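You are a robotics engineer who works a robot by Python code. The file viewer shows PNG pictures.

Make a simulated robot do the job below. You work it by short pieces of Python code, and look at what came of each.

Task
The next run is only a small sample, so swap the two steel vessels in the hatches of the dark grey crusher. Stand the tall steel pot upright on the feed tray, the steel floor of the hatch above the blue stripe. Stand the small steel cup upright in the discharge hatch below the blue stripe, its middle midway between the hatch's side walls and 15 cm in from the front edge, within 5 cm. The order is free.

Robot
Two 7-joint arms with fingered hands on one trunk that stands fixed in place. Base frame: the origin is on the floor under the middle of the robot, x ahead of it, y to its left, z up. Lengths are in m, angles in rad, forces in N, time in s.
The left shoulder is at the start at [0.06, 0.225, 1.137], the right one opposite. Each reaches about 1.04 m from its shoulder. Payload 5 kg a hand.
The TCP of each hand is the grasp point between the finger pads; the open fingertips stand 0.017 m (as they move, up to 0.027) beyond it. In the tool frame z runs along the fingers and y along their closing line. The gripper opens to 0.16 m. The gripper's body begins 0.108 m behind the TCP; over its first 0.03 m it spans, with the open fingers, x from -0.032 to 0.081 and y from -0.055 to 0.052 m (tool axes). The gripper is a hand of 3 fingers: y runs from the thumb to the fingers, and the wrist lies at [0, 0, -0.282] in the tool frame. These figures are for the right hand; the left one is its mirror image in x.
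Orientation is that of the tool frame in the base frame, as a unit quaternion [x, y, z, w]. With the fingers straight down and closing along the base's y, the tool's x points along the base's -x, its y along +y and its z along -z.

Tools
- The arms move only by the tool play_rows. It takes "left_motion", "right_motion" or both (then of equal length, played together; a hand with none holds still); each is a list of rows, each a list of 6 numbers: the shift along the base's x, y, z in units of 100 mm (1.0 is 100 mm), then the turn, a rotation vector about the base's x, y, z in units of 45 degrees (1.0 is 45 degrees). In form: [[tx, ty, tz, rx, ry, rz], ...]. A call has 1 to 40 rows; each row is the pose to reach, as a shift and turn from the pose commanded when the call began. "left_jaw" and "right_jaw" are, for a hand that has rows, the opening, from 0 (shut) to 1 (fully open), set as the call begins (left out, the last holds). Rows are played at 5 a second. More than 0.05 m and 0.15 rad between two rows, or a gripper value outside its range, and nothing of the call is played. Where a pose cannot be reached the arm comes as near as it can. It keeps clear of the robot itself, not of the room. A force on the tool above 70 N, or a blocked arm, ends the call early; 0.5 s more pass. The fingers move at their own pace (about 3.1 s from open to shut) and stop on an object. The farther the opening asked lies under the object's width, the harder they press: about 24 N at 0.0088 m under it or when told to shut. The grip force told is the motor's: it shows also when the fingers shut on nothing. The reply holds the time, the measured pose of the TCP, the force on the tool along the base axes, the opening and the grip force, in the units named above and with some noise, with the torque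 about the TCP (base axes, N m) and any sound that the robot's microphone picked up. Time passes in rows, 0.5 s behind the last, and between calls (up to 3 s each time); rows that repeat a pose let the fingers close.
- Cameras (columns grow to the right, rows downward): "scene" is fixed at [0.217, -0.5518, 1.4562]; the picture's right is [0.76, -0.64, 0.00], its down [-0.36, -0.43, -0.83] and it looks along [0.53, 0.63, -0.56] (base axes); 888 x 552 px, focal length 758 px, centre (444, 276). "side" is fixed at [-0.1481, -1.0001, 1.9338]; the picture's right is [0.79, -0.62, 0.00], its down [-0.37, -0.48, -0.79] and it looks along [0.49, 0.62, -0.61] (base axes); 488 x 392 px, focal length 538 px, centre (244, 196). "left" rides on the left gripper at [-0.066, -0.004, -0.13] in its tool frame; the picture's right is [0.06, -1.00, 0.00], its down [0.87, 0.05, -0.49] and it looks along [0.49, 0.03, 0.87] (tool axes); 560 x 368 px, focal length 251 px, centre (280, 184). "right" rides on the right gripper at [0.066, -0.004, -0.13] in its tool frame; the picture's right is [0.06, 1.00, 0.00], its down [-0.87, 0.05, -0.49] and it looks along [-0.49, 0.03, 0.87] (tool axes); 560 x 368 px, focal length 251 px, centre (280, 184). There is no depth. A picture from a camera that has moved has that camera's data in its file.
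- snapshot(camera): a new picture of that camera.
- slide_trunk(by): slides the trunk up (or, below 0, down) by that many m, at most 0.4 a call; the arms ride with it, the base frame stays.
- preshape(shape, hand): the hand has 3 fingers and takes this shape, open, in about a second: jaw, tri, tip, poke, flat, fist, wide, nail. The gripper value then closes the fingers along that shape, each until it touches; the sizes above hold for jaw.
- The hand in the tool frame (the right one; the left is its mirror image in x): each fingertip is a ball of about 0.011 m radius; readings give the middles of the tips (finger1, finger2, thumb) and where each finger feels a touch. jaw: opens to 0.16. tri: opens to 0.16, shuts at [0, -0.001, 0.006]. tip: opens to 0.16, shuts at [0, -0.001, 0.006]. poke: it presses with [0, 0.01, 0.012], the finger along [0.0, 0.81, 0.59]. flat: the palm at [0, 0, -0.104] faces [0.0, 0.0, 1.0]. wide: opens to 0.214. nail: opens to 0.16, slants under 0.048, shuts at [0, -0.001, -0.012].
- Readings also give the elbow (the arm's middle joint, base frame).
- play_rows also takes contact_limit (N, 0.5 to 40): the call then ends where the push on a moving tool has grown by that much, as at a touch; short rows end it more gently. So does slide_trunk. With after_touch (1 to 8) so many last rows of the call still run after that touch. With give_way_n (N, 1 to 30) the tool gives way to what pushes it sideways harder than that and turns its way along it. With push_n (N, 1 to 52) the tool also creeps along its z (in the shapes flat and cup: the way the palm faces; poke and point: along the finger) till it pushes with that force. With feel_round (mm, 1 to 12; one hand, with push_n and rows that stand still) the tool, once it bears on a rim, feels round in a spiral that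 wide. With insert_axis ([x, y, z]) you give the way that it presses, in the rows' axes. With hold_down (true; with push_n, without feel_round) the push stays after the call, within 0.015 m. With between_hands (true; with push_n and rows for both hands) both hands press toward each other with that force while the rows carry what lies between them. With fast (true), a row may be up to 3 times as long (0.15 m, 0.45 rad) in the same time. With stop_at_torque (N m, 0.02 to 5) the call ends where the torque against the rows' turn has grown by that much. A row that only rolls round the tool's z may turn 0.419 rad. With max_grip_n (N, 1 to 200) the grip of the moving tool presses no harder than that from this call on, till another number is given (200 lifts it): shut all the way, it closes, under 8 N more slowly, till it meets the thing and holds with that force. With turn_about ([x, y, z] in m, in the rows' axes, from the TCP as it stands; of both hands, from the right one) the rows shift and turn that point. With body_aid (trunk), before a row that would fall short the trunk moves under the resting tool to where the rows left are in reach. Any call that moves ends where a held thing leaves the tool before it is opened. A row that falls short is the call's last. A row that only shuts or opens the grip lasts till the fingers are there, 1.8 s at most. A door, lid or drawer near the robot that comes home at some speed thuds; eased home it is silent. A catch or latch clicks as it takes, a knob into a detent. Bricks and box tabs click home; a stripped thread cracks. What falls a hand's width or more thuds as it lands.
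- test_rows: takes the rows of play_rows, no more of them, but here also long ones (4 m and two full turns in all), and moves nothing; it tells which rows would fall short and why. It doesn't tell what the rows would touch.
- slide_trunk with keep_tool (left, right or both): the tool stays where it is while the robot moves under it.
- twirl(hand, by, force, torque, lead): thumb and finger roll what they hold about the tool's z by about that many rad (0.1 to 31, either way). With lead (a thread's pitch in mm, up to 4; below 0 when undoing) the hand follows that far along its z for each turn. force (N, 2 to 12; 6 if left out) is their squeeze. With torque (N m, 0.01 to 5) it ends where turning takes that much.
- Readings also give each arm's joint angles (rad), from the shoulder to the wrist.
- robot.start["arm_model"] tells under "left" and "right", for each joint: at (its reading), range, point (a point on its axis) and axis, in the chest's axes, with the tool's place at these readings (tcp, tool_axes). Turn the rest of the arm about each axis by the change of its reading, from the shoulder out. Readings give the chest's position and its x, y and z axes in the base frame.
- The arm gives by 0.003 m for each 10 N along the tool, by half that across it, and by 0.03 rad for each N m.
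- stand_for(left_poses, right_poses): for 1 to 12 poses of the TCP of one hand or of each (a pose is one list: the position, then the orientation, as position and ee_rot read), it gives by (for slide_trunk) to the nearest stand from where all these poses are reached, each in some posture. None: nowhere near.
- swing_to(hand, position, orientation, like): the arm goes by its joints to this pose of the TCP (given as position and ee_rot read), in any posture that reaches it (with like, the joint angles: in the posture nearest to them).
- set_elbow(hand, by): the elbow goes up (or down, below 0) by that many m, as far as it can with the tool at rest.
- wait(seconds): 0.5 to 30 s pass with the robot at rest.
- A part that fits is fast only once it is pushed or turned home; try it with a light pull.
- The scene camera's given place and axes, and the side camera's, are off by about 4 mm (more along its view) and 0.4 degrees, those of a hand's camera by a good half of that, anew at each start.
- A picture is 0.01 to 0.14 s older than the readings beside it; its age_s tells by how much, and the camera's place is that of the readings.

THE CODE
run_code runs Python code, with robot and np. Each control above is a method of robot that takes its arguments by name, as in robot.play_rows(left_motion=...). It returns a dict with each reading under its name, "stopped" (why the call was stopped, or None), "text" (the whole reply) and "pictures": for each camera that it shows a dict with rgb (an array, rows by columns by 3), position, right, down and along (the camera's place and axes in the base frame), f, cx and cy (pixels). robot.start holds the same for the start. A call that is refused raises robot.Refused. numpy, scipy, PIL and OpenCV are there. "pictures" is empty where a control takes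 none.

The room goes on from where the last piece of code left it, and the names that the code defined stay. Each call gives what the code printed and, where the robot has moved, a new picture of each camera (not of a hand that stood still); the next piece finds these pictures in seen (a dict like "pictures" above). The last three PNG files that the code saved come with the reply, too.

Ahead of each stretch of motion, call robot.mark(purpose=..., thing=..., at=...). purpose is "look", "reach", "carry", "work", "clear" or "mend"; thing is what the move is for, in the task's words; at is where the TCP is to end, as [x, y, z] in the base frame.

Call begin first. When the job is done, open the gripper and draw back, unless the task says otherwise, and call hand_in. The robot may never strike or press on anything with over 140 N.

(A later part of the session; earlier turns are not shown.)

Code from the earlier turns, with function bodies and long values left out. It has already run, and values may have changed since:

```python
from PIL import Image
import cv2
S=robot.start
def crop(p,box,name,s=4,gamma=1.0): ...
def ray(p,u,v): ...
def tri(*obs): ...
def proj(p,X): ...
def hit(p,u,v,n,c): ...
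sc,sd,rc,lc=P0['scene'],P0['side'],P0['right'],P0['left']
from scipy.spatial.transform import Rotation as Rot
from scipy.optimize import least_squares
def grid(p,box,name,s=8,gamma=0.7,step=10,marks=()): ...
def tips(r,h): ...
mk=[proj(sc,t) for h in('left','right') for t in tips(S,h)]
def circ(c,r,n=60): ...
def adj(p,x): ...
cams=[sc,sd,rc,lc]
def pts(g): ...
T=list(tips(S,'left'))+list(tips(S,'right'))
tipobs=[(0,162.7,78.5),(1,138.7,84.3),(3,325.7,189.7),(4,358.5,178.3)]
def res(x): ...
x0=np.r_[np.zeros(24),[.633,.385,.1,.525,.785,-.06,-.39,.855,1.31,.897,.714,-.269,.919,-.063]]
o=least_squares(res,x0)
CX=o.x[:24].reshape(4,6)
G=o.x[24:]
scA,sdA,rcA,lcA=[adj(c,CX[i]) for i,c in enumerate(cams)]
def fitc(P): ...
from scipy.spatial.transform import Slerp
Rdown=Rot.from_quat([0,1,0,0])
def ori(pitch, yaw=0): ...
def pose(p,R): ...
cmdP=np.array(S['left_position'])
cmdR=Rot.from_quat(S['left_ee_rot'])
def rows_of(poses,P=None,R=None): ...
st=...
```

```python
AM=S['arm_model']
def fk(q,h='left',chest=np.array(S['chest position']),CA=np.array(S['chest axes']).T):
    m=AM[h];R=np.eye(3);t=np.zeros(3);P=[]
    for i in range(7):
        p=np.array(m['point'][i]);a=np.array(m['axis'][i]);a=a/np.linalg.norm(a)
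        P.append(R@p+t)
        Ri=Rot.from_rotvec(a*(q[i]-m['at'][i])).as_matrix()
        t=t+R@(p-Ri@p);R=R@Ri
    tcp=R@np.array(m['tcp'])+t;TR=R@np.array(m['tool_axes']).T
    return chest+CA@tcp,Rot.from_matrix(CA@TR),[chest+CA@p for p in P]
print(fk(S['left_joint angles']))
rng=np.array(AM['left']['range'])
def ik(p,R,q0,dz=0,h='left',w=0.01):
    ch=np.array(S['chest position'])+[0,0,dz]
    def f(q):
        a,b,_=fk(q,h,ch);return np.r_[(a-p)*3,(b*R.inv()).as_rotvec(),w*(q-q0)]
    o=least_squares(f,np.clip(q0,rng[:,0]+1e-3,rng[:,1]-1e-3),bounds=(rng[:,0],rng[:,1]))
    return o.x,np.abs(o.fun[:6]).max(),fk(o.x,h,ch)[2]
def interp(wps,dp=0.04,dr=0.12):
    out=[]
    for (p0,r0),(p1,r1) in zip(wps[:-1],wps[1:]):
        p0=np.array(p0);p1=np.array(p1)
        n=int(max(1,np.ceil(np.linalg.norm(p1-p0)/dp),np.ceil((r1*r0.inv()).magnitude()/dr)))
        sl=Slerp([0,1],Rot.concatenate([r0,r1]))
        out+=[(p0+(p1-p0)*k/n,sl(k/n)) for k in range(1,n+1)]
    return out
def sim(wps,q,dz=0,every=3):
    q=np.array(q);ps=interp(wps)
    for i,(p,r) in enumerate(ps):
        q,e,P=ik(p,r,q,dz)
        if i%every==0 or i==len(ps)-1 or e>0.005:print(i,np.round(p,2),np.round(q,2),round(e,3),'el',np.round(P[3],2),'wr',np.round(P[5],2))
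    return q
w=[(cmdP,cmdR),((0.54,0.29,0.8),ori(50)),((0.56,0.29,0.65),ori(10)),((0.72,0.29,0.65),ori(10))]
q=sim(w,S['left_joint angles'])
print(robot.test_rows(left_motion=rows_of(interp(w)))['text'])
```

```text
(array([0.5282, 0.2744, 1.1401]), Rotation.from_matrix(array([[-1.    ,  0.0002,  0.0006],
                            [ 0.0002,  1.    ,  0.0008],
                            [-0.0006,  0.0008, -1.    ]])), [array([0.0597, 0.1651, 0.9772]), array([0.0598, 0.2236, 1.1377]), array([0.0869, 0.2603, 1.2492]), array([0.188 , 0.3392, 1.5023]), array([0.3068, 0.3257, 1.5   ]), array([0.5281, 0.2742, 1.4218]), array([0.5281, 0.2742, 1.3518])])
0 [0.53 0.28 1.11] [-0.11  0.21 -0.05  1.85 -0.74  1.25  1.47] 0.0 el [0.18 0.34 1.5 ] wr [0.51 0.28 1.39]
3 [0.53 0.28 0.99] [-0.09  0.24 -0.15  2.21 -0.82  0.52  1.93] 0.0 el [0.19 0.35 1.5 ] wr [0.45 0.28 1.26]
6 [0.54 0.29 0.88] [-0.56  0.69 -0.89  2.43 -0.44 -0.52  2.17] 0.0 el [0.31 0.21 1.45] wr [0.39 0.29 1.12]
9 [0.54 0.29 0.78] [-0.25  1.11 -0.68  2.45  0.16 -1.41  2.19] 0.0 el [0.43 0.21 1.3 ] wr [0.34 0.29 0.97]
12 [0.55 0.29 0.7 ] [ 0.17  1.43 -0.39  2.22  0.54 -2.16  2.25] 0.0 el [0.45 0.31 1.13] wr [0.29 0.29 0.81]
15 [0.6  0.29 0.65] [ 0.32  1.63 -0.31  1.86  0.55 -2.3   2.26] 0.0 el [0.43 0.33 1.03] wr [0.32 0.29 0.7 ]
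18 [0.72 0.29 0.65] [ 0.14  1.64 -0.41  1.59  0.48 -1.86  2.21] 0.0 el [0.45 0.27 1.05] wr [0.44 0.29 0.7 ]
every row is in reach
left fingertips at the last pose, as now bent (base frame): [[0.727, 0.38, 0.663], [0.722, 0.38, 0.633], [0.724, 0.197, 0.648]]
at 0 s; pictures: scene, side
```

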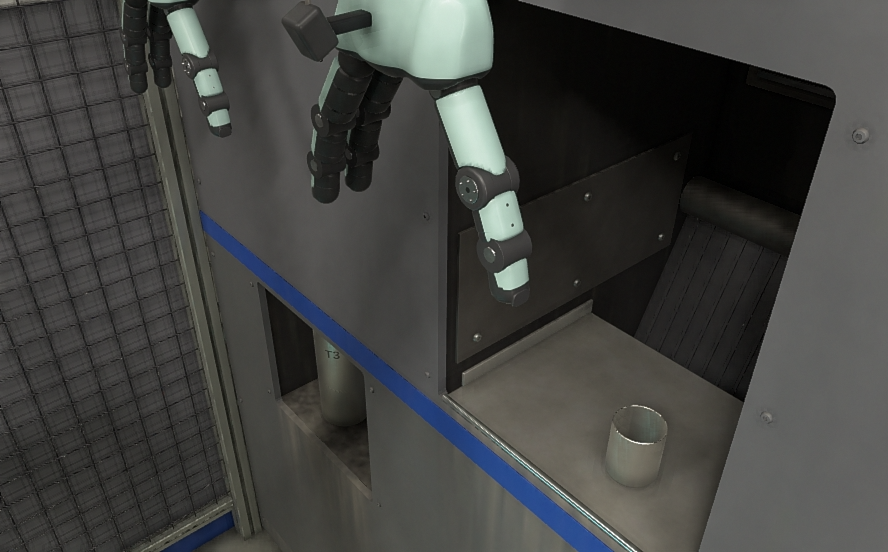

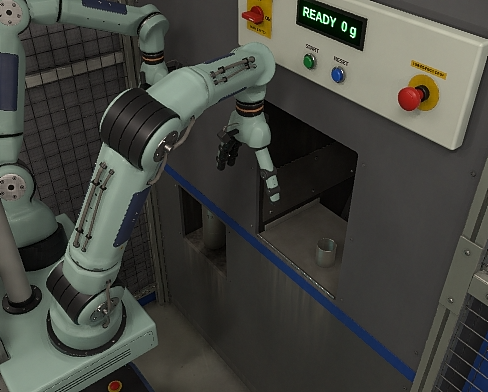

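```python
pp=12;pc=20
W=[(cmdP,cmdR),((0.54,0.29,0.8),ori(50)),((0.56,0.29,0.66),ori(pp)),((0.72,0.29,0.65),ori(pp)),((0.555,0.28,0.665),ori(pp)),((0.555,-0.15,1.0),ori(pp)),((0.79,-0.15,0.98),ori(pp)),((0.64,-0.16,0.98),ori(pp)),((0.62,-0.268,0.94),ori(pc)),((0.715,-0.268,0.895),ori(pc)),((0.57,-0.268,0.93),ori(pc)),((0.57,0.24,0.62),ori(pc)),((0.783,0.24,0.572),ori(pc))]
q=sim(W,S['left_joint angles'],every=4)
for n in range(4,len(W)+1):
    print(n,robot.test_rows(left_motion=rows_of(W[1:n]))['text'].split('\n')[0])
```

```text
0 [0.53 0.28 1.11] [-0.11  0.21 -0.05  1.85 -0.74  1.25  1.47] 0.0 el [0.18 0.34 1.5 ] wr [0.51 0.28 1.39]
4 [0.54 0.28 0.95] [-0.25  0.31 -0.38  2.3  -1.01  0.24  2.25] 0.0 el [0.22 0.33 1.49] wr [0.43 0.29 1.21]
8 [0.54 0.29 0.8 ] [-0.36  0.99 -0.77  2.46 -0.04 -1.11  2.18] 0.0 el [0.4  0.2  1.36] wr [0.36 0.29 1.02]
12 [0.55 0.29 0.71] [ 0.14  1.41 -0.41  2.25  0.52 -2.12  2.25] 0.0 el [0.46 0.3  1.14] wr [0.3  0.29 0.82]
16 [0.62 0.29 0.66] [ 0.24  1.6  -0.35  1.86  0.54 -2.17  2.25] 0.0 el [0.45 0.31 1.06] wr [0.35 0.29 0.71]
20 [0.69 0.29 0.65] [ 0.15  1.61 -0.39  1.71  0.5  -1.93  2.22] 0.0 el [0.45 0.28 1.06] wr [0.41 0.29 0.71]
24 [0.56 0.28 0.66] [ 0.39  1.6  -0.26  2.01  0.56 -2.43  2.23] 0.0 el [0.43 0.36 1.04] wr [0.28 0.28 0.72]
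28 [0.56 0.16 0.76] [ 0.33  1.52  0.08  2.27  0.82 -2.61  2.05] 0.0 el [0.44 0.34 1.08] wr [0.28 0.16 0.82]
32 [0.56 0.03 0.86] [ 0.33  1.59  0.55  2.35  1.16 -2.86  1.84] 0.0 el [0.45 0.31 1.06] wr [0.28 0.03 0.92]
36 [ 0.56 -0.09  0.95] [ 0.35  2.06  1.14  2.24  0.88 -2.86  1.05] 0.001 el [0.4  0.23 0.92] wr [ 0.28 -0.09  1.01]
37 [ 0.56 -0.12  0.98] [ 0.25  2.06  1.22  2.18  0.92 -2.86  1.03] 0.016 el [0.41 0.2  0.93] wr [ 0.28 -0.11  1.03]
38 [ 0.56 -0.15  1.  ] [ 0.16  2.06  1.3   2.12  0.95 -2.86  1.01] 0.026 el [0.41 0.17 0.95] wr [ 0.29 -0.14  1.05]
40 [ 0.63 -0.15  0.99] [ 0.13  1.84  1.22  1.96  0.91 -2.52  0.95] 0.0 el [0.44 0.19 1.02] wr [ 0.36 -0.15  1.05]
44 [ 0.79 -0.15  0.98] [ 0.05  1.63  1.05  1.54  0.69 -1.8   0.72] 0.0 el [0.46 0.2  1.1 ] wr [ 0.51 -0.15  1.04]
48 [ 0.64 -0.16  0.98] [ 0.12  1.87  1.21  1.91  0.83 -2.46  0.91] 0.0 el [0.44 0.19 1.01] wr [ 0.36 -0.16  1.04]
52 [ 0.65 -0.27  0.92] [-0.15  1.92  1.24  1.52  0.85 -2.21  0.84] 0.0 el [0.42 0.09 1.03] wr [ 0.39 -0.27  1.02]
56 [ 0.64 -0.27  0.91] [-0.14  1.96  1.24  1.53  0.83 -2.23  0.85] 0.0 el [0.42 0.09 1.01] wr [ 0.38 -0.27  1.01]
60 [ 0.57 -0.2   0.89] [ 0.05  2.06  1.18  1.87  0.96 -2.64  1.1 ] 0.0 el [0.41 0.14 0.96] wr [ 0.31 -0.2   0.98]
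64 [ 0.57 -0.06  0.81] [ 0.37  1.91  0.82  2.1   0.81 -2.49  1.2 ] 0.0 el [0.42 0.27 0.95] wr [ 0.31 -0.06  0.9 ]
68 [0.57 0.07 0.72] [ 0.53  1.71  0.44  2.15  0.54 -2.24  1.36] 0.0 el [0.41 0.36 0.99] wr [0.31 0.07 0.82]
72 [0.57 0.21 0.64] [ 0.61  1.61  0.11  2.02  0.24 -2.    1.55] 0.0 el [0.39 0.42 1.01] wr [0.31 0.21 0.74]
76 [0.68 0.24 0.6 ] [ 0.47  1.62  0.03  1.66  0.16 -1.63  1.62] 0.0 el [0.42 0.37 1.02] wr [0.41 0.24 0.69]
79 [0.78 0.24 0.57] [ 0.35  1.71 -0.02  1.26  0.11 -1.27  1.62] 0.0 el [0.43 0.32 1.  ] wr [0.52 0.24 0.67]
4 every row is in reach
5 every row is in reach
6 every row is in reach
7 every row is in reach
8 every row is in reach
9 every row is in reach
10 every row is in reach
11 every row is in reach
12 every row is in reach
13 every row is in reach
at 0 s; pictures: scene, side
```

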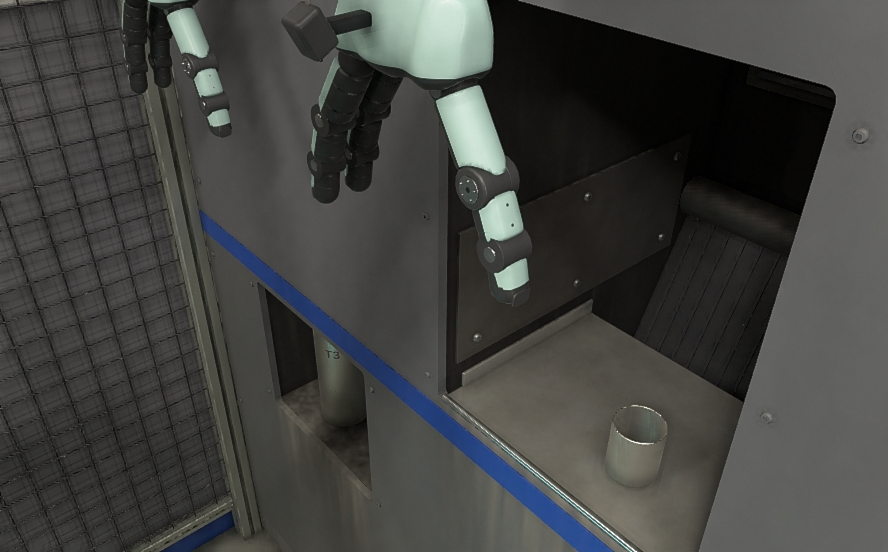

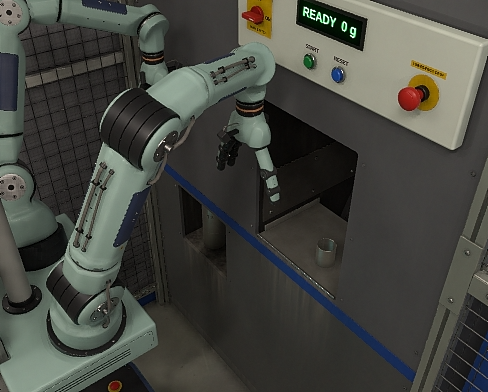

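```python
from scipy.interpolate import PchipInterpolator
def path(wps,v=0.04,w=0.12,ramp=3):
    # smooth curve through (pos,pitch,yaw) waypoints, starting at the commanded pose
    P=np.array([cmdP]+[np.array(a[0],float) for a in wps])
    Rs=[cmdR]+[a[1] for a in wps]
    RV=np.array([(r*cmdR.inv()).as_rotvec() for r in Rs])
    d=np.maximum(np.linalg.norm(np.diff(P,axis=0),axis=1)/v,np.linalg.norm(np.diff(RV,axis=0),axis=1)/w)
    s=np.r_[0,np.cumsum(d)];f=PchipInterpolator(s,np.c_[P,RV])
    ss=np.linspace(0,s[-1],800);X=f(ss)
    L=np.r_[0,np.cumsum(np.maximum(np.linalg.norm(np.diff(X[:,:3],axis=0),axis=1)/v,np.linalg.norm(np.diff(X[:,3:],axis=0),axis=1)/w))]
    n=int(np.ceil(L[-1]+ramp-1));k=np.arange(1,n+1)
    sp=np.minimum(1,np.minimum(k,n+1-k)/ramp);c=np.cumsum(sp)/sp.sum()*L[-1]
    Y=f(np.interp(c,L,ss))
    return [(y[:3],Rot.from_rotvec(y[3:])*cmdR) for y in Y]
def show(r):
    print({k:r[k] for k in r if k in('stopped','clock','left_position','left_ee_rot','left_ft_force','left_ft_torque','left_opening','left_finger_force','left_fingertips','left_joint angles','left_elbow','right_position','chest position') or 'touch' in k or 'sound' in k})
def go(ps,**kw):
    global cmdP,cmdR,last
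    rows=rows_of(ps);t=robot.test_rows(left_motion=rows)['text'].split('\n')[0]
    if 'every row' not in t: print('NOT PLAYED',t);return None
    r=robot.play_rows(left_motion=rows,**kw);last=r
    if r['stopped']: cmdP=np.array(r['left_position']);cmdR=Rot.from_quat(r['left_ee_rot'])
    else: cmdP,cmdR=np.array(ps[-1][0]),ps[-1][1]
    print(r['text']);return r
ps=path([((0.53,0.285,0.95),ori(70)),((0.54,0.29,0.78),ori(42)),((0.55,0.29,0.675),ori(5))])
print(len(ps))
robot.mark(purpose='reach',thing='tall steel pot',at=[0.55,0.29,0.675])
r=go(ps,left_jaw=0.72)
```

```text
17
clock: 5.5
left_position: [0.5507, 0.2891, 0.6745]
left_ee_rot: [-0.002, 0.736, 0.002, 0.677]
left_ft_force: [0.4, -0.5, 0.6]
left_ft_torque: [0.01, 0.0, 0.0]
left_opening: 0.1142
left_finger_force: 0.1
left_shape: jaw
left_fingertips: [[-0.0154, 0.0677, 0.0061], [0.0152, 0.0673, 0.0061], [0.0002, -0.0696, 0.0049]]
left_joint angles: [0.463, 1.651, -0.25, 1.941, 0.67, -2.677, 2.381]
left_elbow: [0.41, 0.3758, 1.008]
right_position: [0.4945, -0.1953, 1.1987]
right_ee_rot: [0.001, 1.0, 0.0, -0.002]
right_ft_force: [-0.3, -0.2, -0.3]
right_ft_torque: [0.0, 0.01, -0.02]
right_opening: 0.16
right_finger_force: 0.1
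right_shape: jaw
right_fingertips: [[0.0151, 0.0901, 0.007], [-0.0149, 0.09, 0.0071], [-0.0001, -0.0931, 0.005]]
right_joint angles: [-0.12, 0.183, 0.227, 1.724, -0.871, 1.648, -1.62]
right_elbow: [0.173, -0.3379, 1.5071]
left joints allow a turn about the tool's z of: [5.585, -2.443]
trunk travel left (down, up): [-0.525, 0.065]
chest position: [0.0014, 0.0008, 1.142]
chest axes: [[1.0, 0.0, -0.0014], [0.0, 1.0, -0.0017], [0.0014, 0.0017, 1.0]]
at 5 s; pictures: scene, left, side
```

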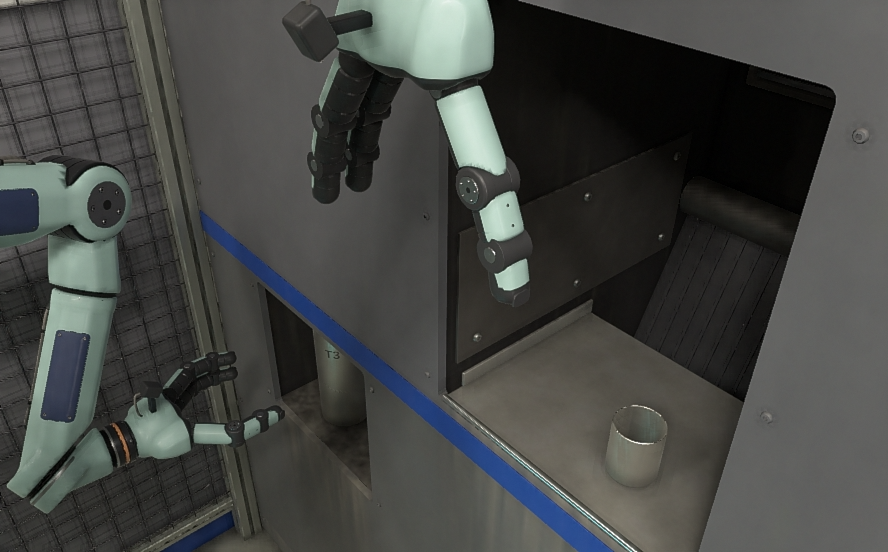

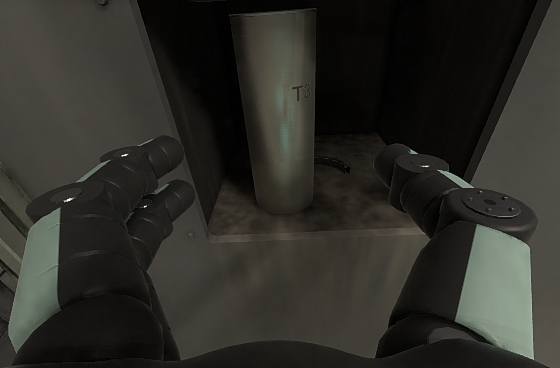

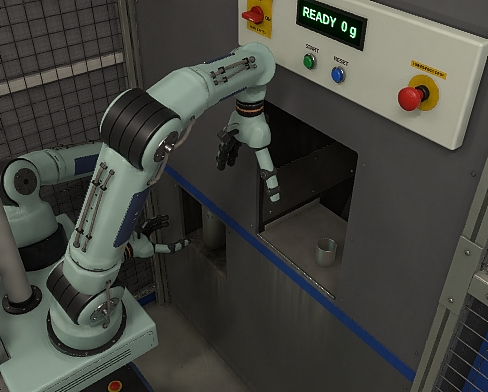

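```python
L1=seen['left'];sc1=seen['scene']
print({a:np.round(b,4) for a,b in L1.items() if a!='rgb'})
grid(L1,(120,0,560,260),'a.png',3,0.45,20)
grid(L1,(280,120,400,200),'b.png',10,0.45,10)
grid(L1,(215,0,335,230),'c.png',5,0.55,10)
```

```text
{'position': array([0.426 , 0.2841, 0.7514]), 'right': array([ 0.0014, -0.9982, -0.0611]), 'down': array([-0.5645,  0.0496, -0.8239]), 'along': array([ 0.8255,  0.0358, -0.5634]), 'f': np.float64(250.6), 'cx': np.float64(280.0), 'cy': np.float64(184.0), 'age_s': np.float64(0.025)}
at 5 s; pictures: a.png, b.png, c.png
```

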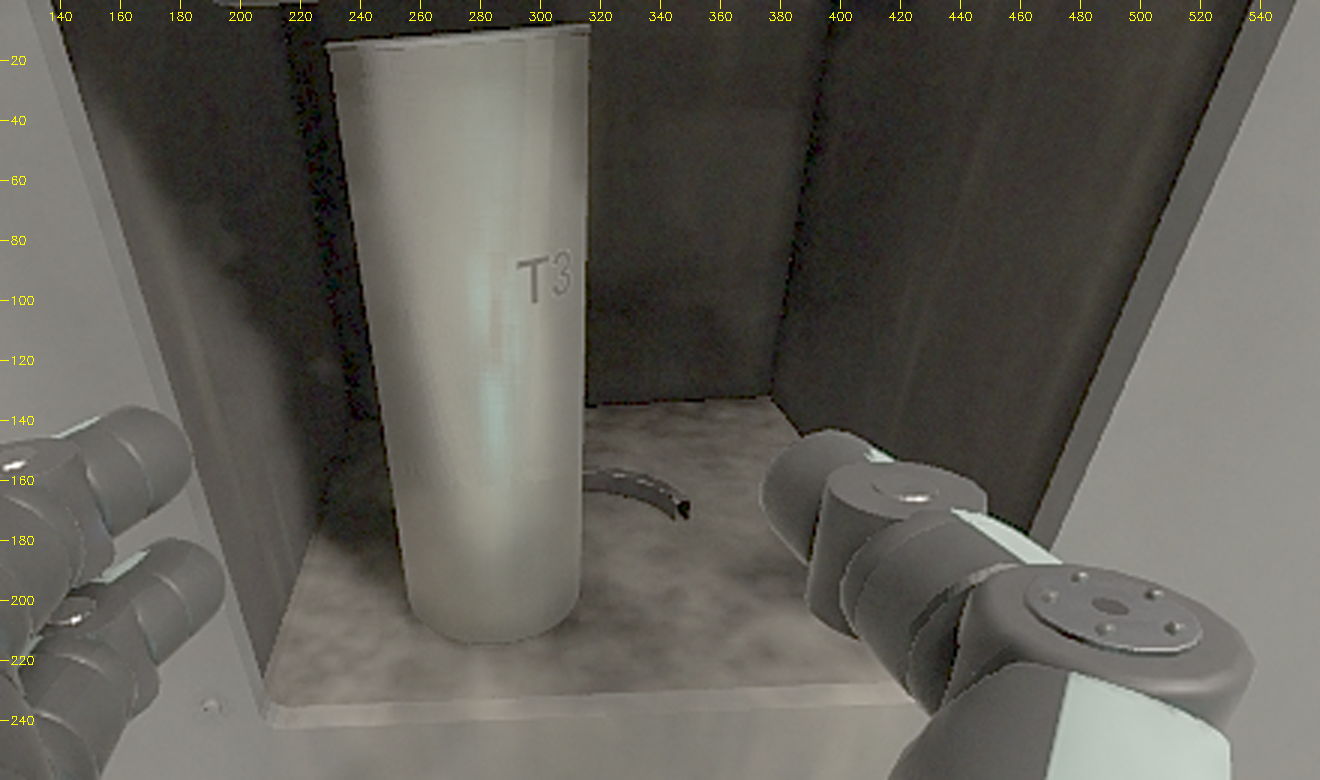

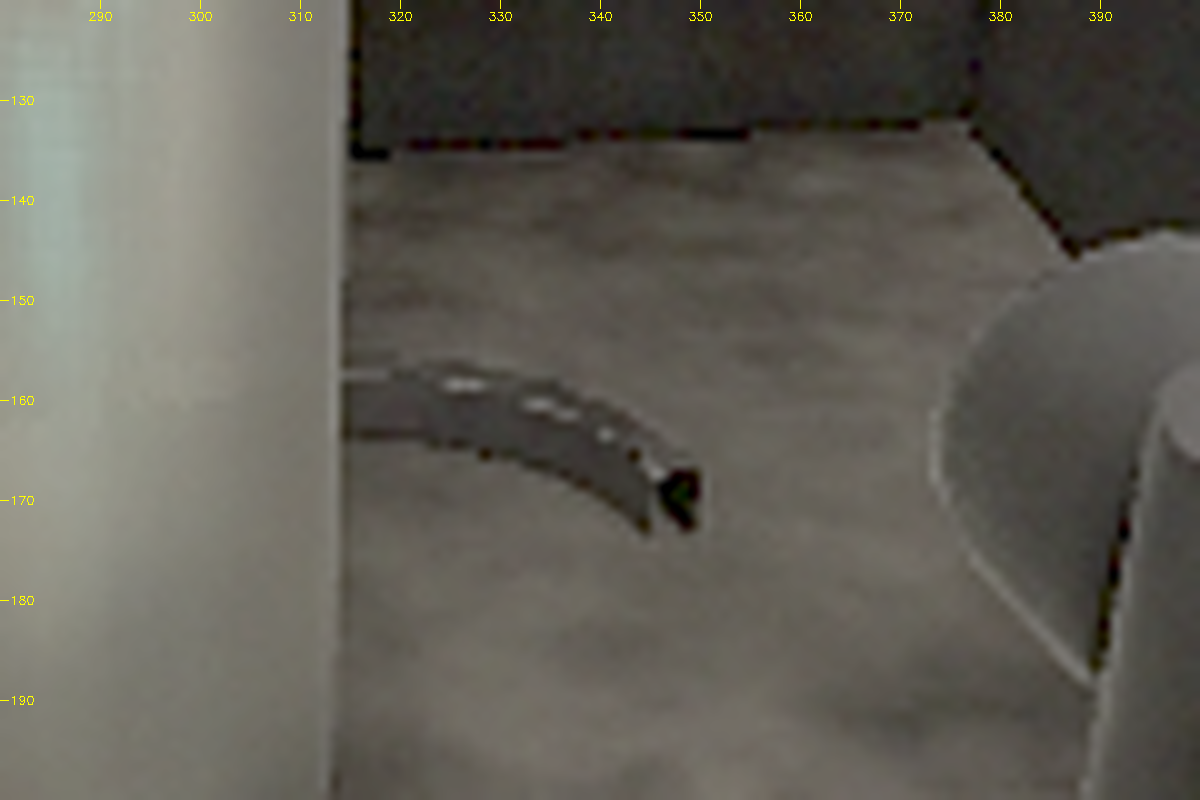

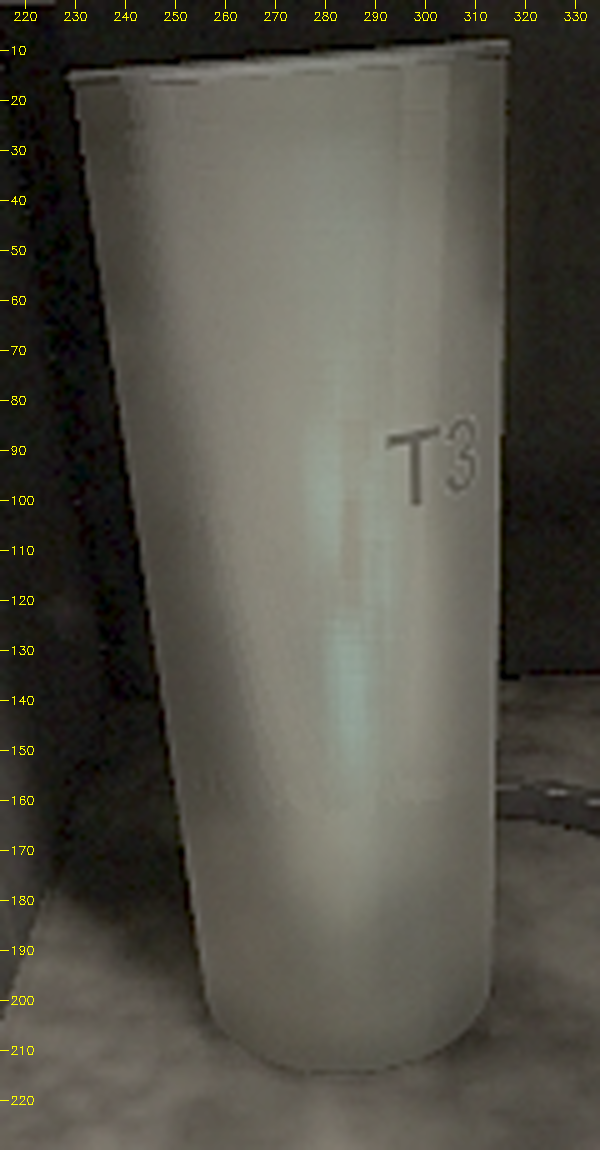

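```python
def adjhand(p,p0,x):
    # carry a mount correction found at picture p0 over to picture p
    B0=np.array([p0['right'],p0['down'],p0['along']]).T;B=np.array([p['right'],p['down'],p['along']]).T
    M=B@B0.T;return adj(p,np.r_[M@x[:3],M@x[3:]])
for nm,c in (('raw',L1),('adj',adjhand(L1,lc,CX[3]))):
    print(nm)
    print(' LB',hit(c,210,243,(1,0,0),0.6335),'frontedge',hit(c,420,234.5,(1,0,0),0.6335))
    print(' left edge',hit(c,135,5,(1,0,0),.6335),hit(c,175,130,(1,0,0),.6335),'right edge',hit(c,550,2,(1,0,0),.6335),hit(c,473,185,(1,0,0),.6335))
    zf=hit(c,300,240,(1,0,0),0.6335)[2];print(' zf',zf)
    pb=fitc([hit(c,u,v,(0,0,1),zf) for u,v in [(256.7,200),(260,206),(270,212.3),(282,214.7),(295,213),(306,207.5),(313,197)]]);print(' pot',pb)
    print(' top',hit(c,228.5,14.5,(1,0,0),pb[0]-.006),hit(c,317,8.3,(1,0,0),pb[0]-.006),hit(c,272,12,(1,0,0),pb[0]-pb[2]))
    print(' sides',[hit(c,u,v,(1,0,0),pb[0]-.006) for u,v in [(230,20),(316.3,20),(242.5,105),(314.8,105)]])
    print(' stop',[hit(c,u,v,(0,0,1),zf) for u,v in [(314.5,163.5),(328,165.3),(338,168.5),(345,173)]],'back',hit(c,377,132,(0,0,1),zf))
print([ (np.round(proj(L1,t),1)) for t in tips(last,'left')])
print(tri((scA,326,349),(L1,292.5,87.5)),tri((scA,331,358),(L1,298.3,101)))
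grid(sc1,(120,330,320,480),'a.png',6,0.7,10,[proj(scA,t) for t in tips(last,'left')])
```

```text
raw
 LB [0.6335 0.3819 0.5295] frontedge [0.6335 0.135  0.529 ]
 left edge [0.6335 0.3818 0.7616] [0.6335 0.3813 0.6724] right edge [0.6335 0.1037 0.7462] [0.6335 0.0996 0.5969]
 zf 0.5282005754015002
 pot [0.7215 0.2913 0.0413]
 top [0.7155 0.3338 0.7529] [0.7155 0.2494 0.7526] [0.6802 0.2911 0.7522]
 sides [array([0.7155, 0.3332, 0.7485]), array([0.7155, 0.2499, 0.7434]), array([0.7155, 0.333 , 0.6664]), array([0.7155, 0.2499, 0.6614])]
 stop [array([0.8118, 0.2373, 0.5282]), array([0.8032, 0.215 , 0.5282]), array([0.7908, 0.2   , 0.5282]), array([0.7756, 0.1915, 0.5282])] back [0.9319 0.0905 0.5282]
adj
 LB [0.6335 0.3843 0.5271] frontedge [0.6335 0.1318 0.5265]
 left edge [0.6335 0.3841 0.7643] [0.6335 0.3836 0.6733] right edge [0.6335 0.1002 0.7488] [0.6335 0.0957 0.5961]
 zf 0.525734096306693
 pot [0.7234 0.2916 0.0423]
 top [0.7174 0.3352 0.7553] [0.7174 0.249  0.7551] [0.6811 0.2917 0.7547]
 sides [array([0.7174, 0.3345, 0.7507]), array([0.7174, 0.2495, 0.7456]), array([0.7174, 0.3343, 0.6669]), array([0.7174, 0.2494, 0.6618])]
 stop [array([0.8152, 0.2363, 0.5257]), array([0.8064, 0.2135, 0.5257]), array([0.7938, 0.1983, 0.5257]), array([0.7783, 0.1896, 0.5257])] back [0.9374 0.0864 0.5257]
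[array([162.4, 150.4]), array([176.9, 194.8]), array([397. , 162.6])]
(array([0.6818, 0.2764, 0.6909]), [[0.1, 0.5], [-0.5, -0.6]]) (array([0.6855, 0.2703, 0.6756]), [[-0.0, -0.1], [0.1, 0.2]])
at 5 s; pictures: a.png
```

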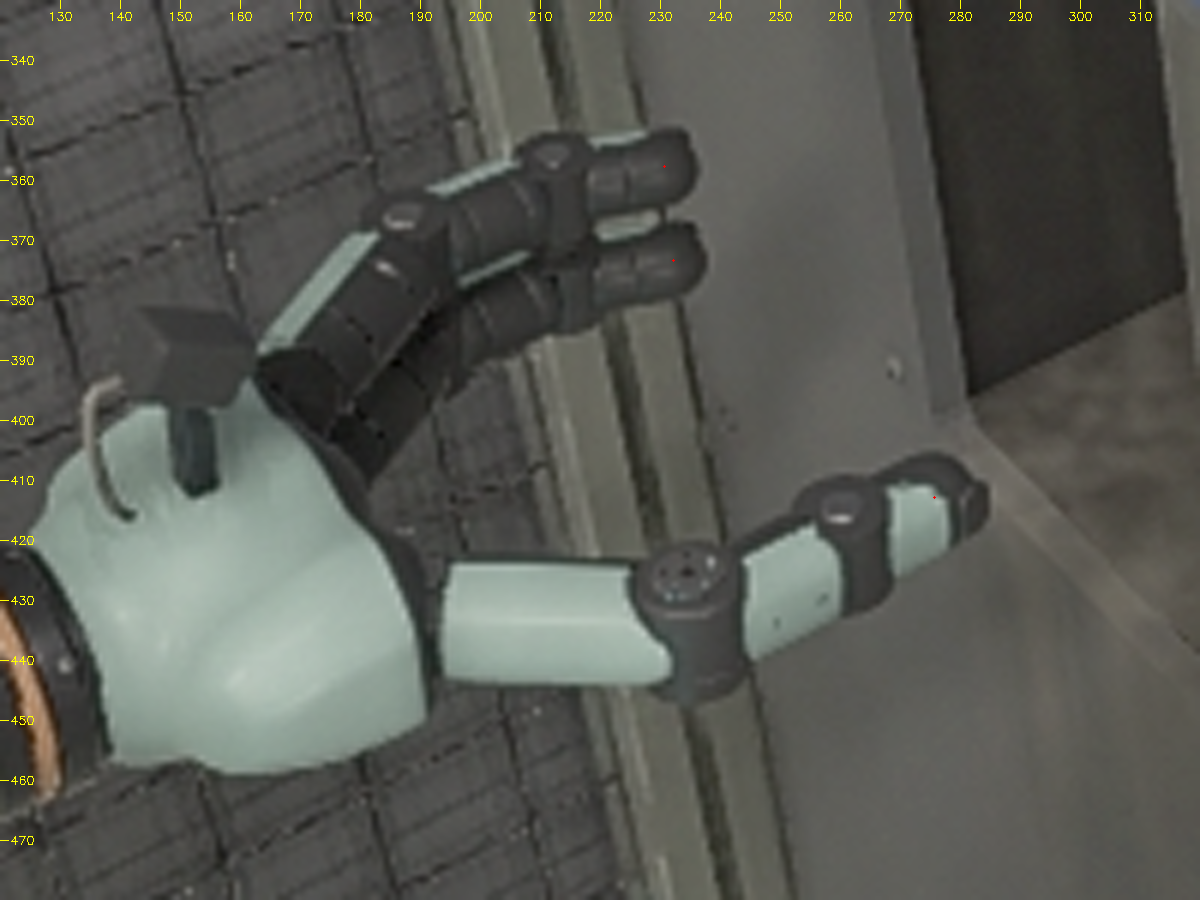

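```python
Rm=Rot.from_quat(last['left_ee_rot']);Pm=np.array(last['left_position'])
for a,b in [((186.5,366),(66,194)),((212,355.7),(124,155)),((234.5,425),(490.5,202)),((260.5,414.5),(422,163))]:
    X,e=tri((scA,*a),(L1,*b));print(Rm.inv().apply(X-Pm),e)
```

```text
[-0.0299  0.0667 -0.0642] [[0.7, 0.9], [-6.5, -2.1]]
[-0.0252  0.0741 -0.0203] [[0.6, 1.0], [-3.7, -2.1]]
[-0.0145 -0.0724 -0.0607] [[0.3, -0.5], [1.4, 2.2]]
[-0.0104 -0.0703 -0.0196] [[0.1, -0.2], [0.4, 0.7]]
at 5 s; pictures: none, as the robot has not moved
```

```python
robot.mark(purpose='reach',thing='tall steel pot',at=[0.726,0.291,0.66])
ps=path([((0.62,0.29,0.664),ori(5)),((0.726,0.291,0.66),ori(5))],v=0.025)
r=go(ps,left_jaw=0.67)
```

```text
clock: 8.2
left_position: [0.7256, 0.2903, 0.6597]
left_ee_rot: [-0.003, 0.737, 0.001, 0.676]
left_ft_force: [-0.3, -0.3, 0.1]
left_ft_torque: [0.02, 0.02, 0.01]
left_opening: 0.1071
left_finger_force: 0.1
left_shape: jaw
left_fingertips: [[-0.0148, 0.064, 0.0062], [0.0149, 0.0641, 0.006], [-0.0002, -0.065, 0.0052]]
left_joint angles: [0.145, 1.686, -0.417, 1.531, 0.557, -1.963, 2.269]
left_elbow: [0.4485, 0.2663, 1.0351]
right_position: [0.4944, -0.1953, 1.1988]
right_ee_rot: [0.001, 1.0, -0.001, -0.002]
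right_ft_force: [-0.2, -0.3, -0.6]
right_ft_torque: [0.01, 0.0, 0.03]
right_opening: 0.16
right_finger_force: 0.1
right_shape: jaw
right_fingertips: [[0.0151, 0.0901, 0.007], [-0.0149, 0.09, 0.0071], [-0.0001, -0.0931, 0.005]]
right_joint angles: [-0.12, 0.183, 0.227, 1.726, -0.871, 1.646, -1.62]
right_elbow: [0.173, -0.3379, 1.5071]
left joints allow a turn about the tool's z of: [5.76, -2.269]
trunk travel left (down, up): [-0.525, 0.065]
chest position: [0.0014, 0.0009, 1.1423]
chest axes: [[1.0, 0.0, -0.0013], [0.0, 1.0, -0.0018], [0.0013, 0.0018, 1.0]]
at 8 s; pictures: scene, left, side
```

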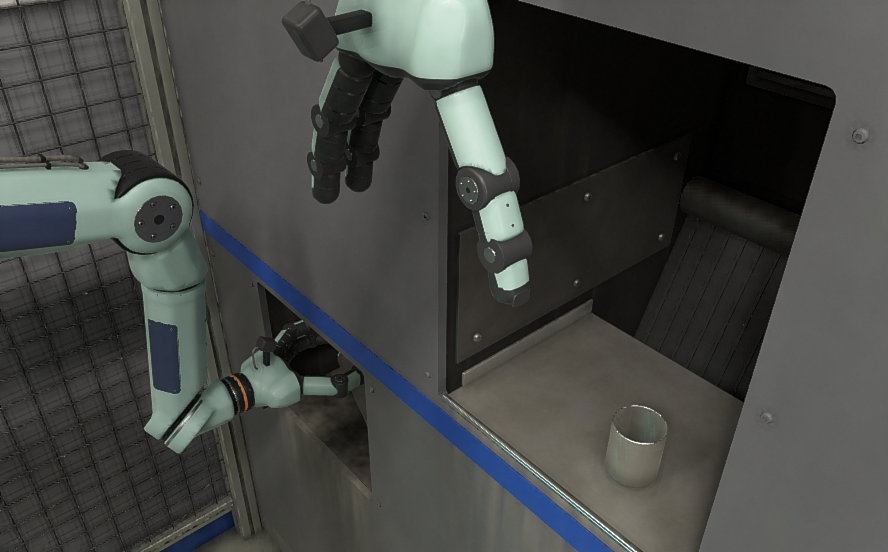

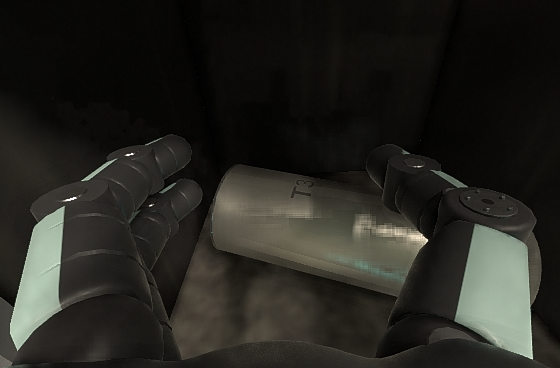

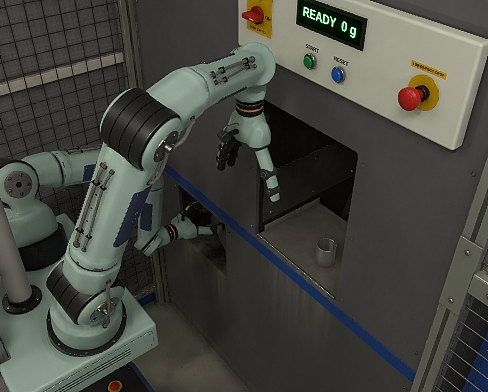

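```python
L2=seen['left'];sc2=seen['scene'];sd2=seen['side']
L2b=robot.snapshot(camera='left')['pictures']['left']
print(np.abs(L2b['rgb'].astype(float)-L2['rgb']).mean())
print({a:np.round(b,4) for a,b in L2b.items() if a!='rgb'})
grid(L2b,(140,80,560,368),'a.png',3,0.5,20)
grid(sc2,(240,280,400,520),'b.png',5,0.5,10)
grid(sd2,(160,175,240,290),'c.png',10,0.5,10)
```

```text
4.630376552795031
{'position': array([0.6015, 0.2855, 0.7369]), 'right': array([-0.0004, -0.9982, -0.0605]), 'down': array([-0.5657,  0.0502, -0.8231]), 'along': array([ 0.8247,  0.034 , -0.5647]), 'f': np.float64(250.6), 'cx': np.float64(280.0), 'cy': np.float64(184.0), 'age_s': np.float64(0.033)}
at 8 s; pictures: a.png, b.png, c.png
```

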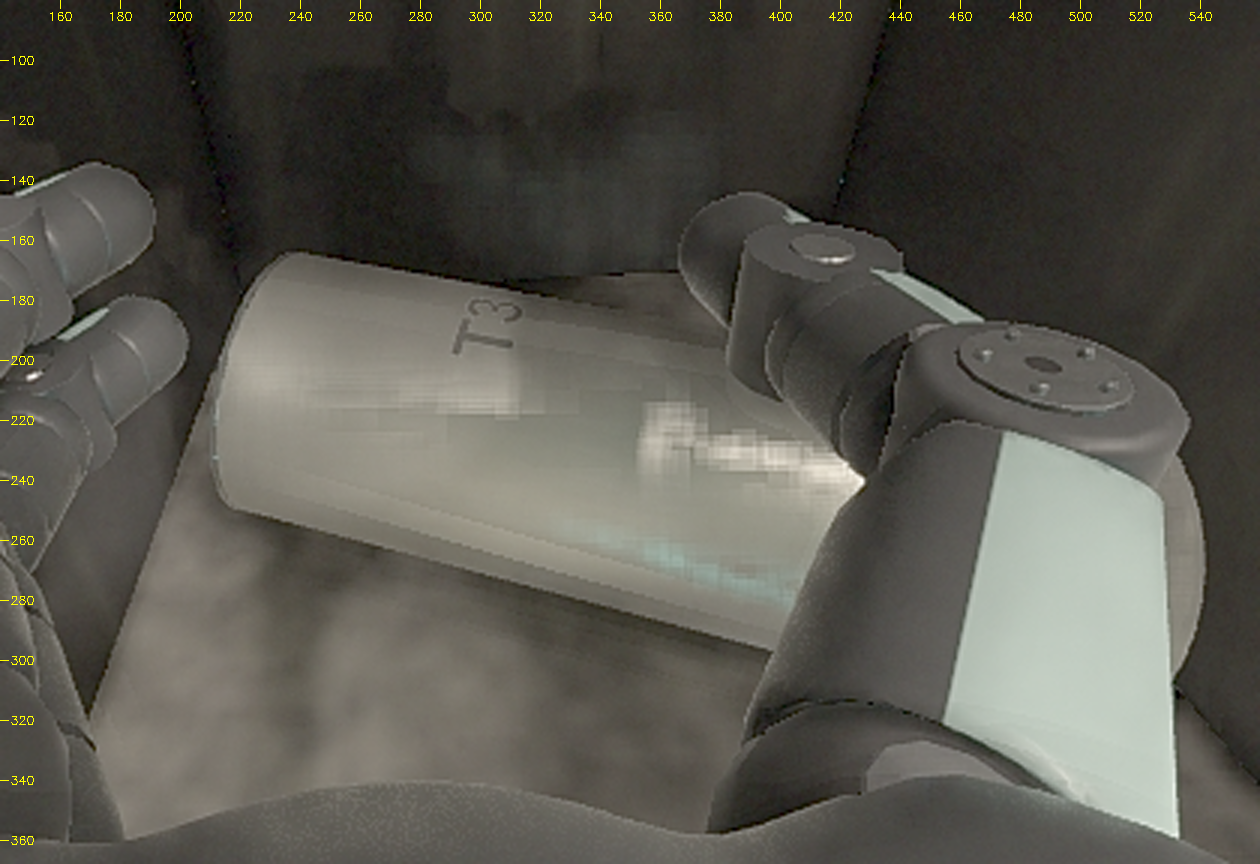

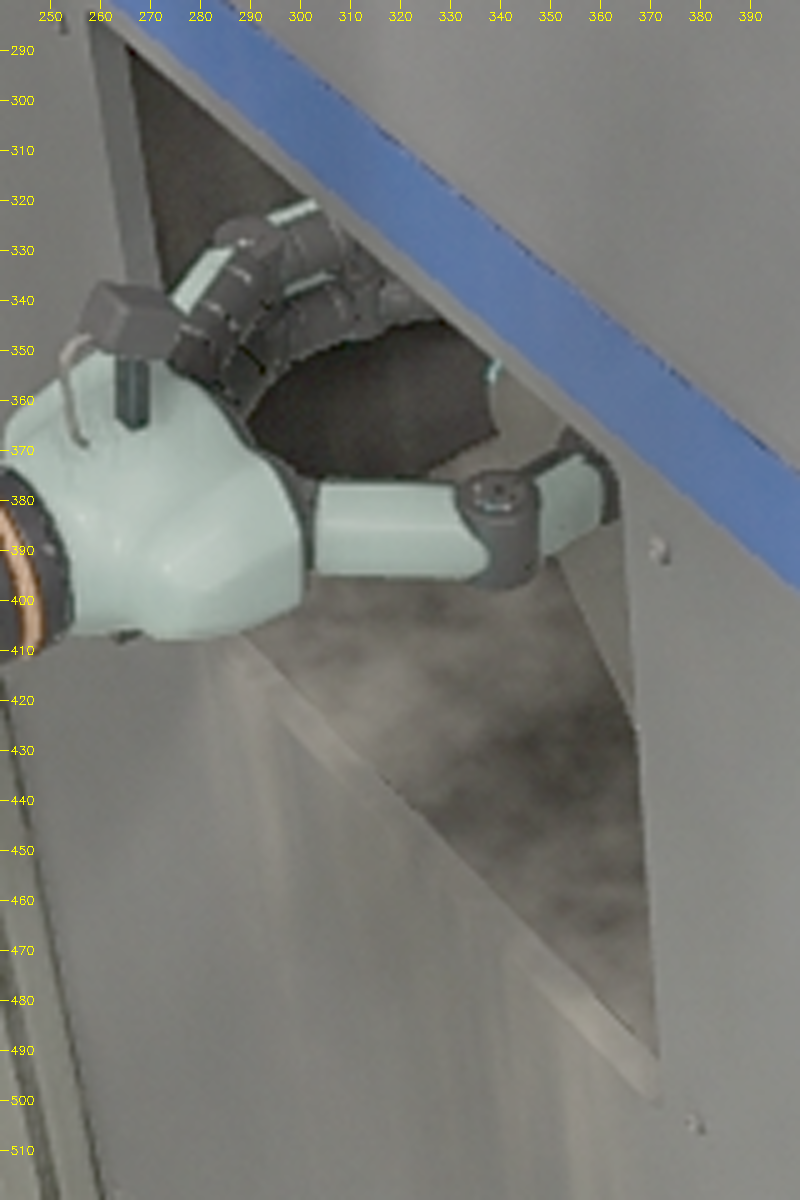

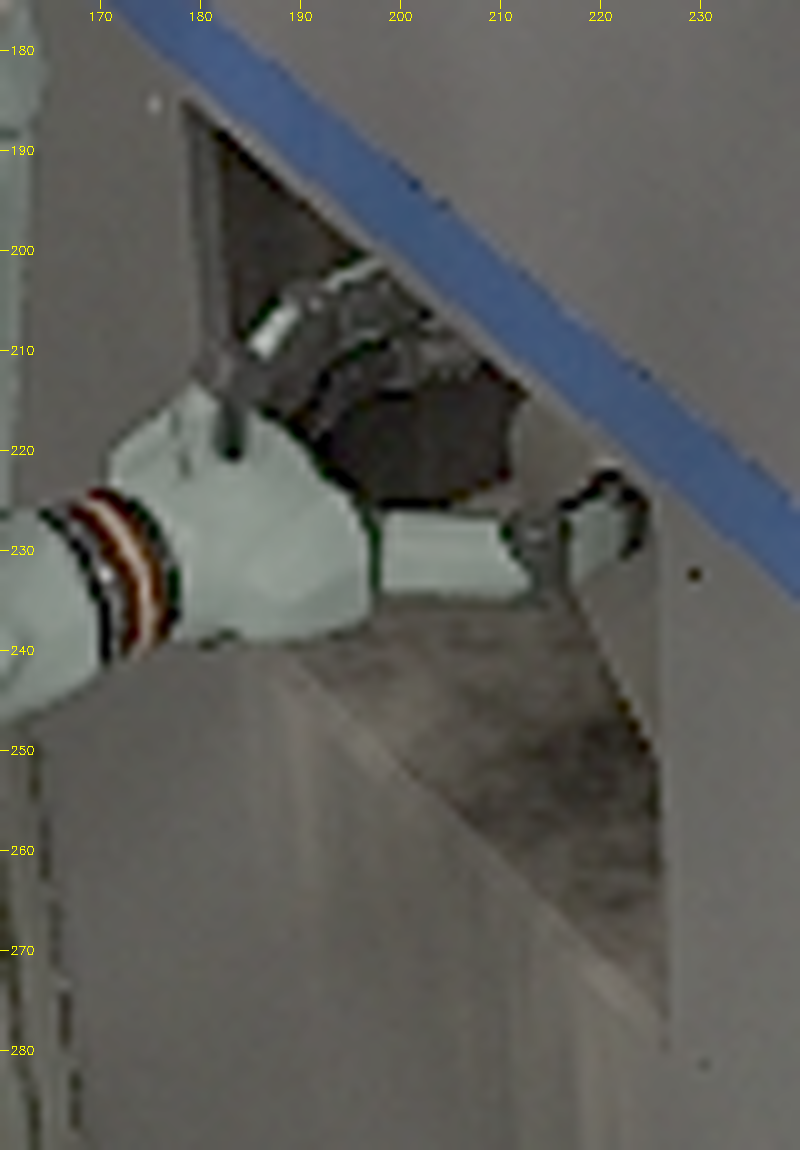

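```python
RP,HP=0.0415,0.224
def linedist(o,d,c,a):
    n=np.cross(d,a);return abs((o-c)@n)/np.linalg.norm(n)
def axis_of(x): return np.array([np.cos(x[3])*np.cos(x[4]),np.sin(x[3])*np.cos(x[4]),np.sin(x[4])])
def ring(c,a,r,n=180):
    u=np.cross(a,[0.3,0.2,1]);u/=np.linalg.norm(u);v=np.cross(a,u)
    return [c+r*(np.cos(t)*u+np.sin(t)*v) for t in np.linspace(0,2*np.pi,n)]
def projN(p,X):
    d=np.array(X)-np.array(p['position']);z=d@np.array(p['along'])
    return np.c_[p['cx']+p['f']*(d@np.array(p['right']))/z,p['cy']+p['f']*(d@np.array(p['down']))/z]
def fitpot(sil,top,bot,x0,rfix=RP):
    def f(x):
        c=x[:3];a=axis_of(x);r=[]
        for p,u,v in sil:
            o,d=ray(p,u,v);r.append((linedist(o,d,c,a)-rfix)*1000)
        for L,s in((top,1),(bot,-1)):
            Rg=np.array(ring(c+s*a*x[5]/2,a,rfix+(0.0007 if s>0 else 0),1500))
            for p,u,v in L:r.append(np.linalg.norm(projN(p,Rg)-[u,v],axis=1).min())
        r.append((x[5]-HP)*300)
        return r
    o=least_squares(f,x0,diff_step=1e-3);return o
sil=[(L2b,240,164),(L2b,310,178.5),(L2b,381,196),(L2b,218,249.7),(L2b,300,271),(L2b,398,297.5),(scA,351,392),(scA,366.5,423)]
top=[(L2b,222,181),(L2b,213,207),(L2b,210.7,232),(L2b,229,171),(scA,337.7,357),(scA,339,366)]
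bot=[(L2b,530,232),(L2b,539,252),(L2b,542,270),(L2b,538,292)]
o=fitpot(sil,top,bot,np.array([0.79,0.23,0.57,1.2,0.01,0.224]))
print(o.x,np.round(o.fun,1));a=axis_of(o.x);c=o.x[:3];print('top',c+a*o.x[5]/2,'bot',c-a*o.x[5]/2,np.degrees(o.x[3:5]))
mk=list(projN(L2b,ring(c+a*o.x[5]/2,a,RP)))+list(projN(L2b,ring(c-a*o.x[5]/2,a,RP)))
grid(L2b,(140,80,560,368),'a.png',3,0.5,20,mk)
print('floor edges',[hit(L2b,u,v,(0,0,1),0.528) for u,v in[(170,318),(212,205),(330,173),(362,170.5),(533,310),(558,340)]])
```

```text
[0.7556 0.2331 0.5738 1.3013 0.1208 0.2231] [ 0.1 -0.3 -3.1 -1.1 -1.8 -1.8  1.8  0.8  0.5  0.3  0.4  0.2  0.1  0.4
  0.7  0.3  0.5  1.2 -0.3]
top [0.7851 0.3398 0.5872] bot [0.7261 0.1263 0.5603] [74.5583  6.9213]
floor edges [array([0.7131, 0.3921, 0.528 ]), array([0.8646, 0.3901, 0.528 ]), array([0.9297, 0.2208, 0.528 ]), array([0.9322, 0.1713, 0.528 ]), array([0.71  , 0.0949, 0.528 ]), array([0.6877, 0.0952, 0.528 ])]
at 8 s; pictures: a.png
```

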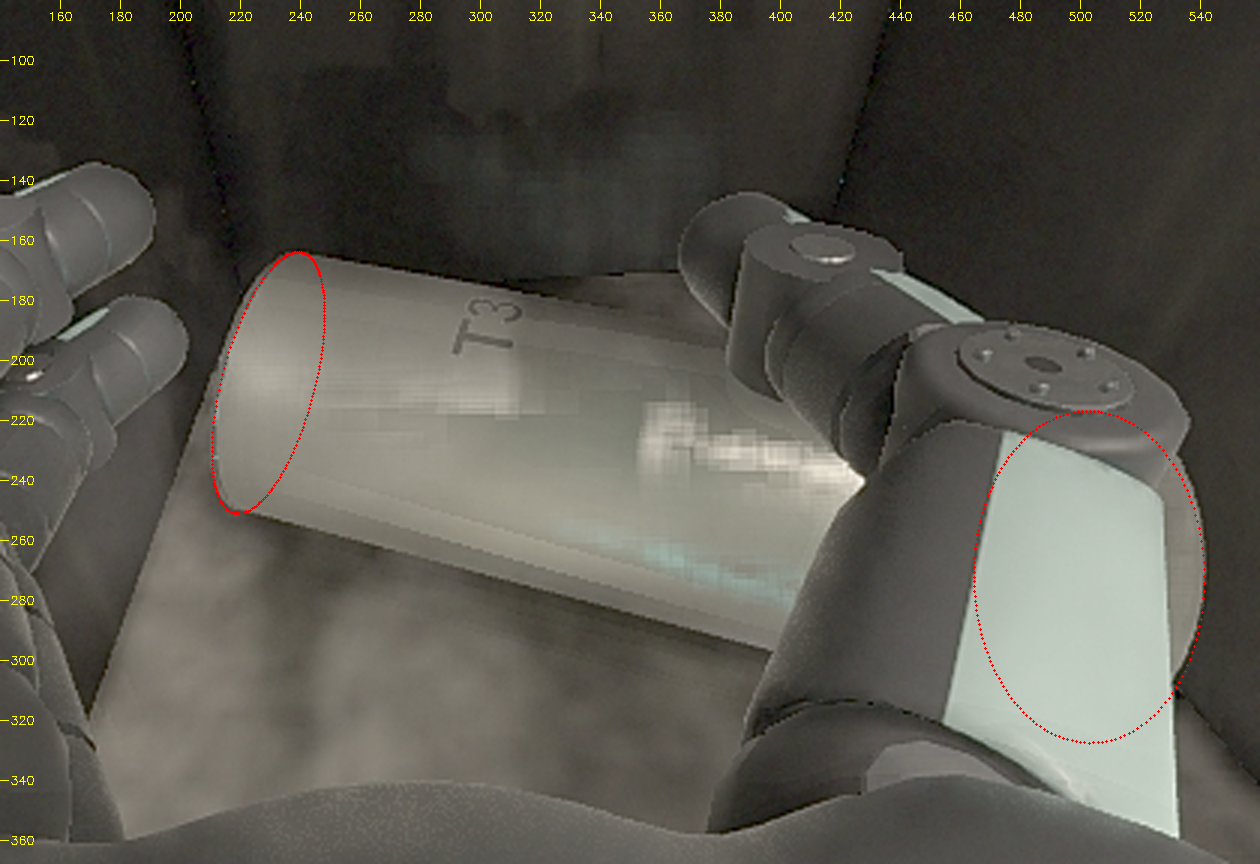

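```python
def avg(cam,n=8):
    ps=[robot.snapshot(camera=cam)['pictures'][cam] for _ in range(n)]
    p=dict(ps[-1]);p['rgb']=np.mean([q['rgb'].astype(float) for q in ps],0)
    for k in('position','right','down','along'):p[k]=np.mean([q[k] for q in ps],0)
    return p
L2c=avg('left');sc2c=avg('scene')
grid(L2c,(195,150,415,310),'a.png',6,0.5,10)
grid(L2c,(490,200,560,345),'b.png',7,0.5,10)
grid(L1,(150,0,420,60),'c.png',5,0.35,20)
```

```text
at 8 s; pictures: a.png, b.png, c.png
```

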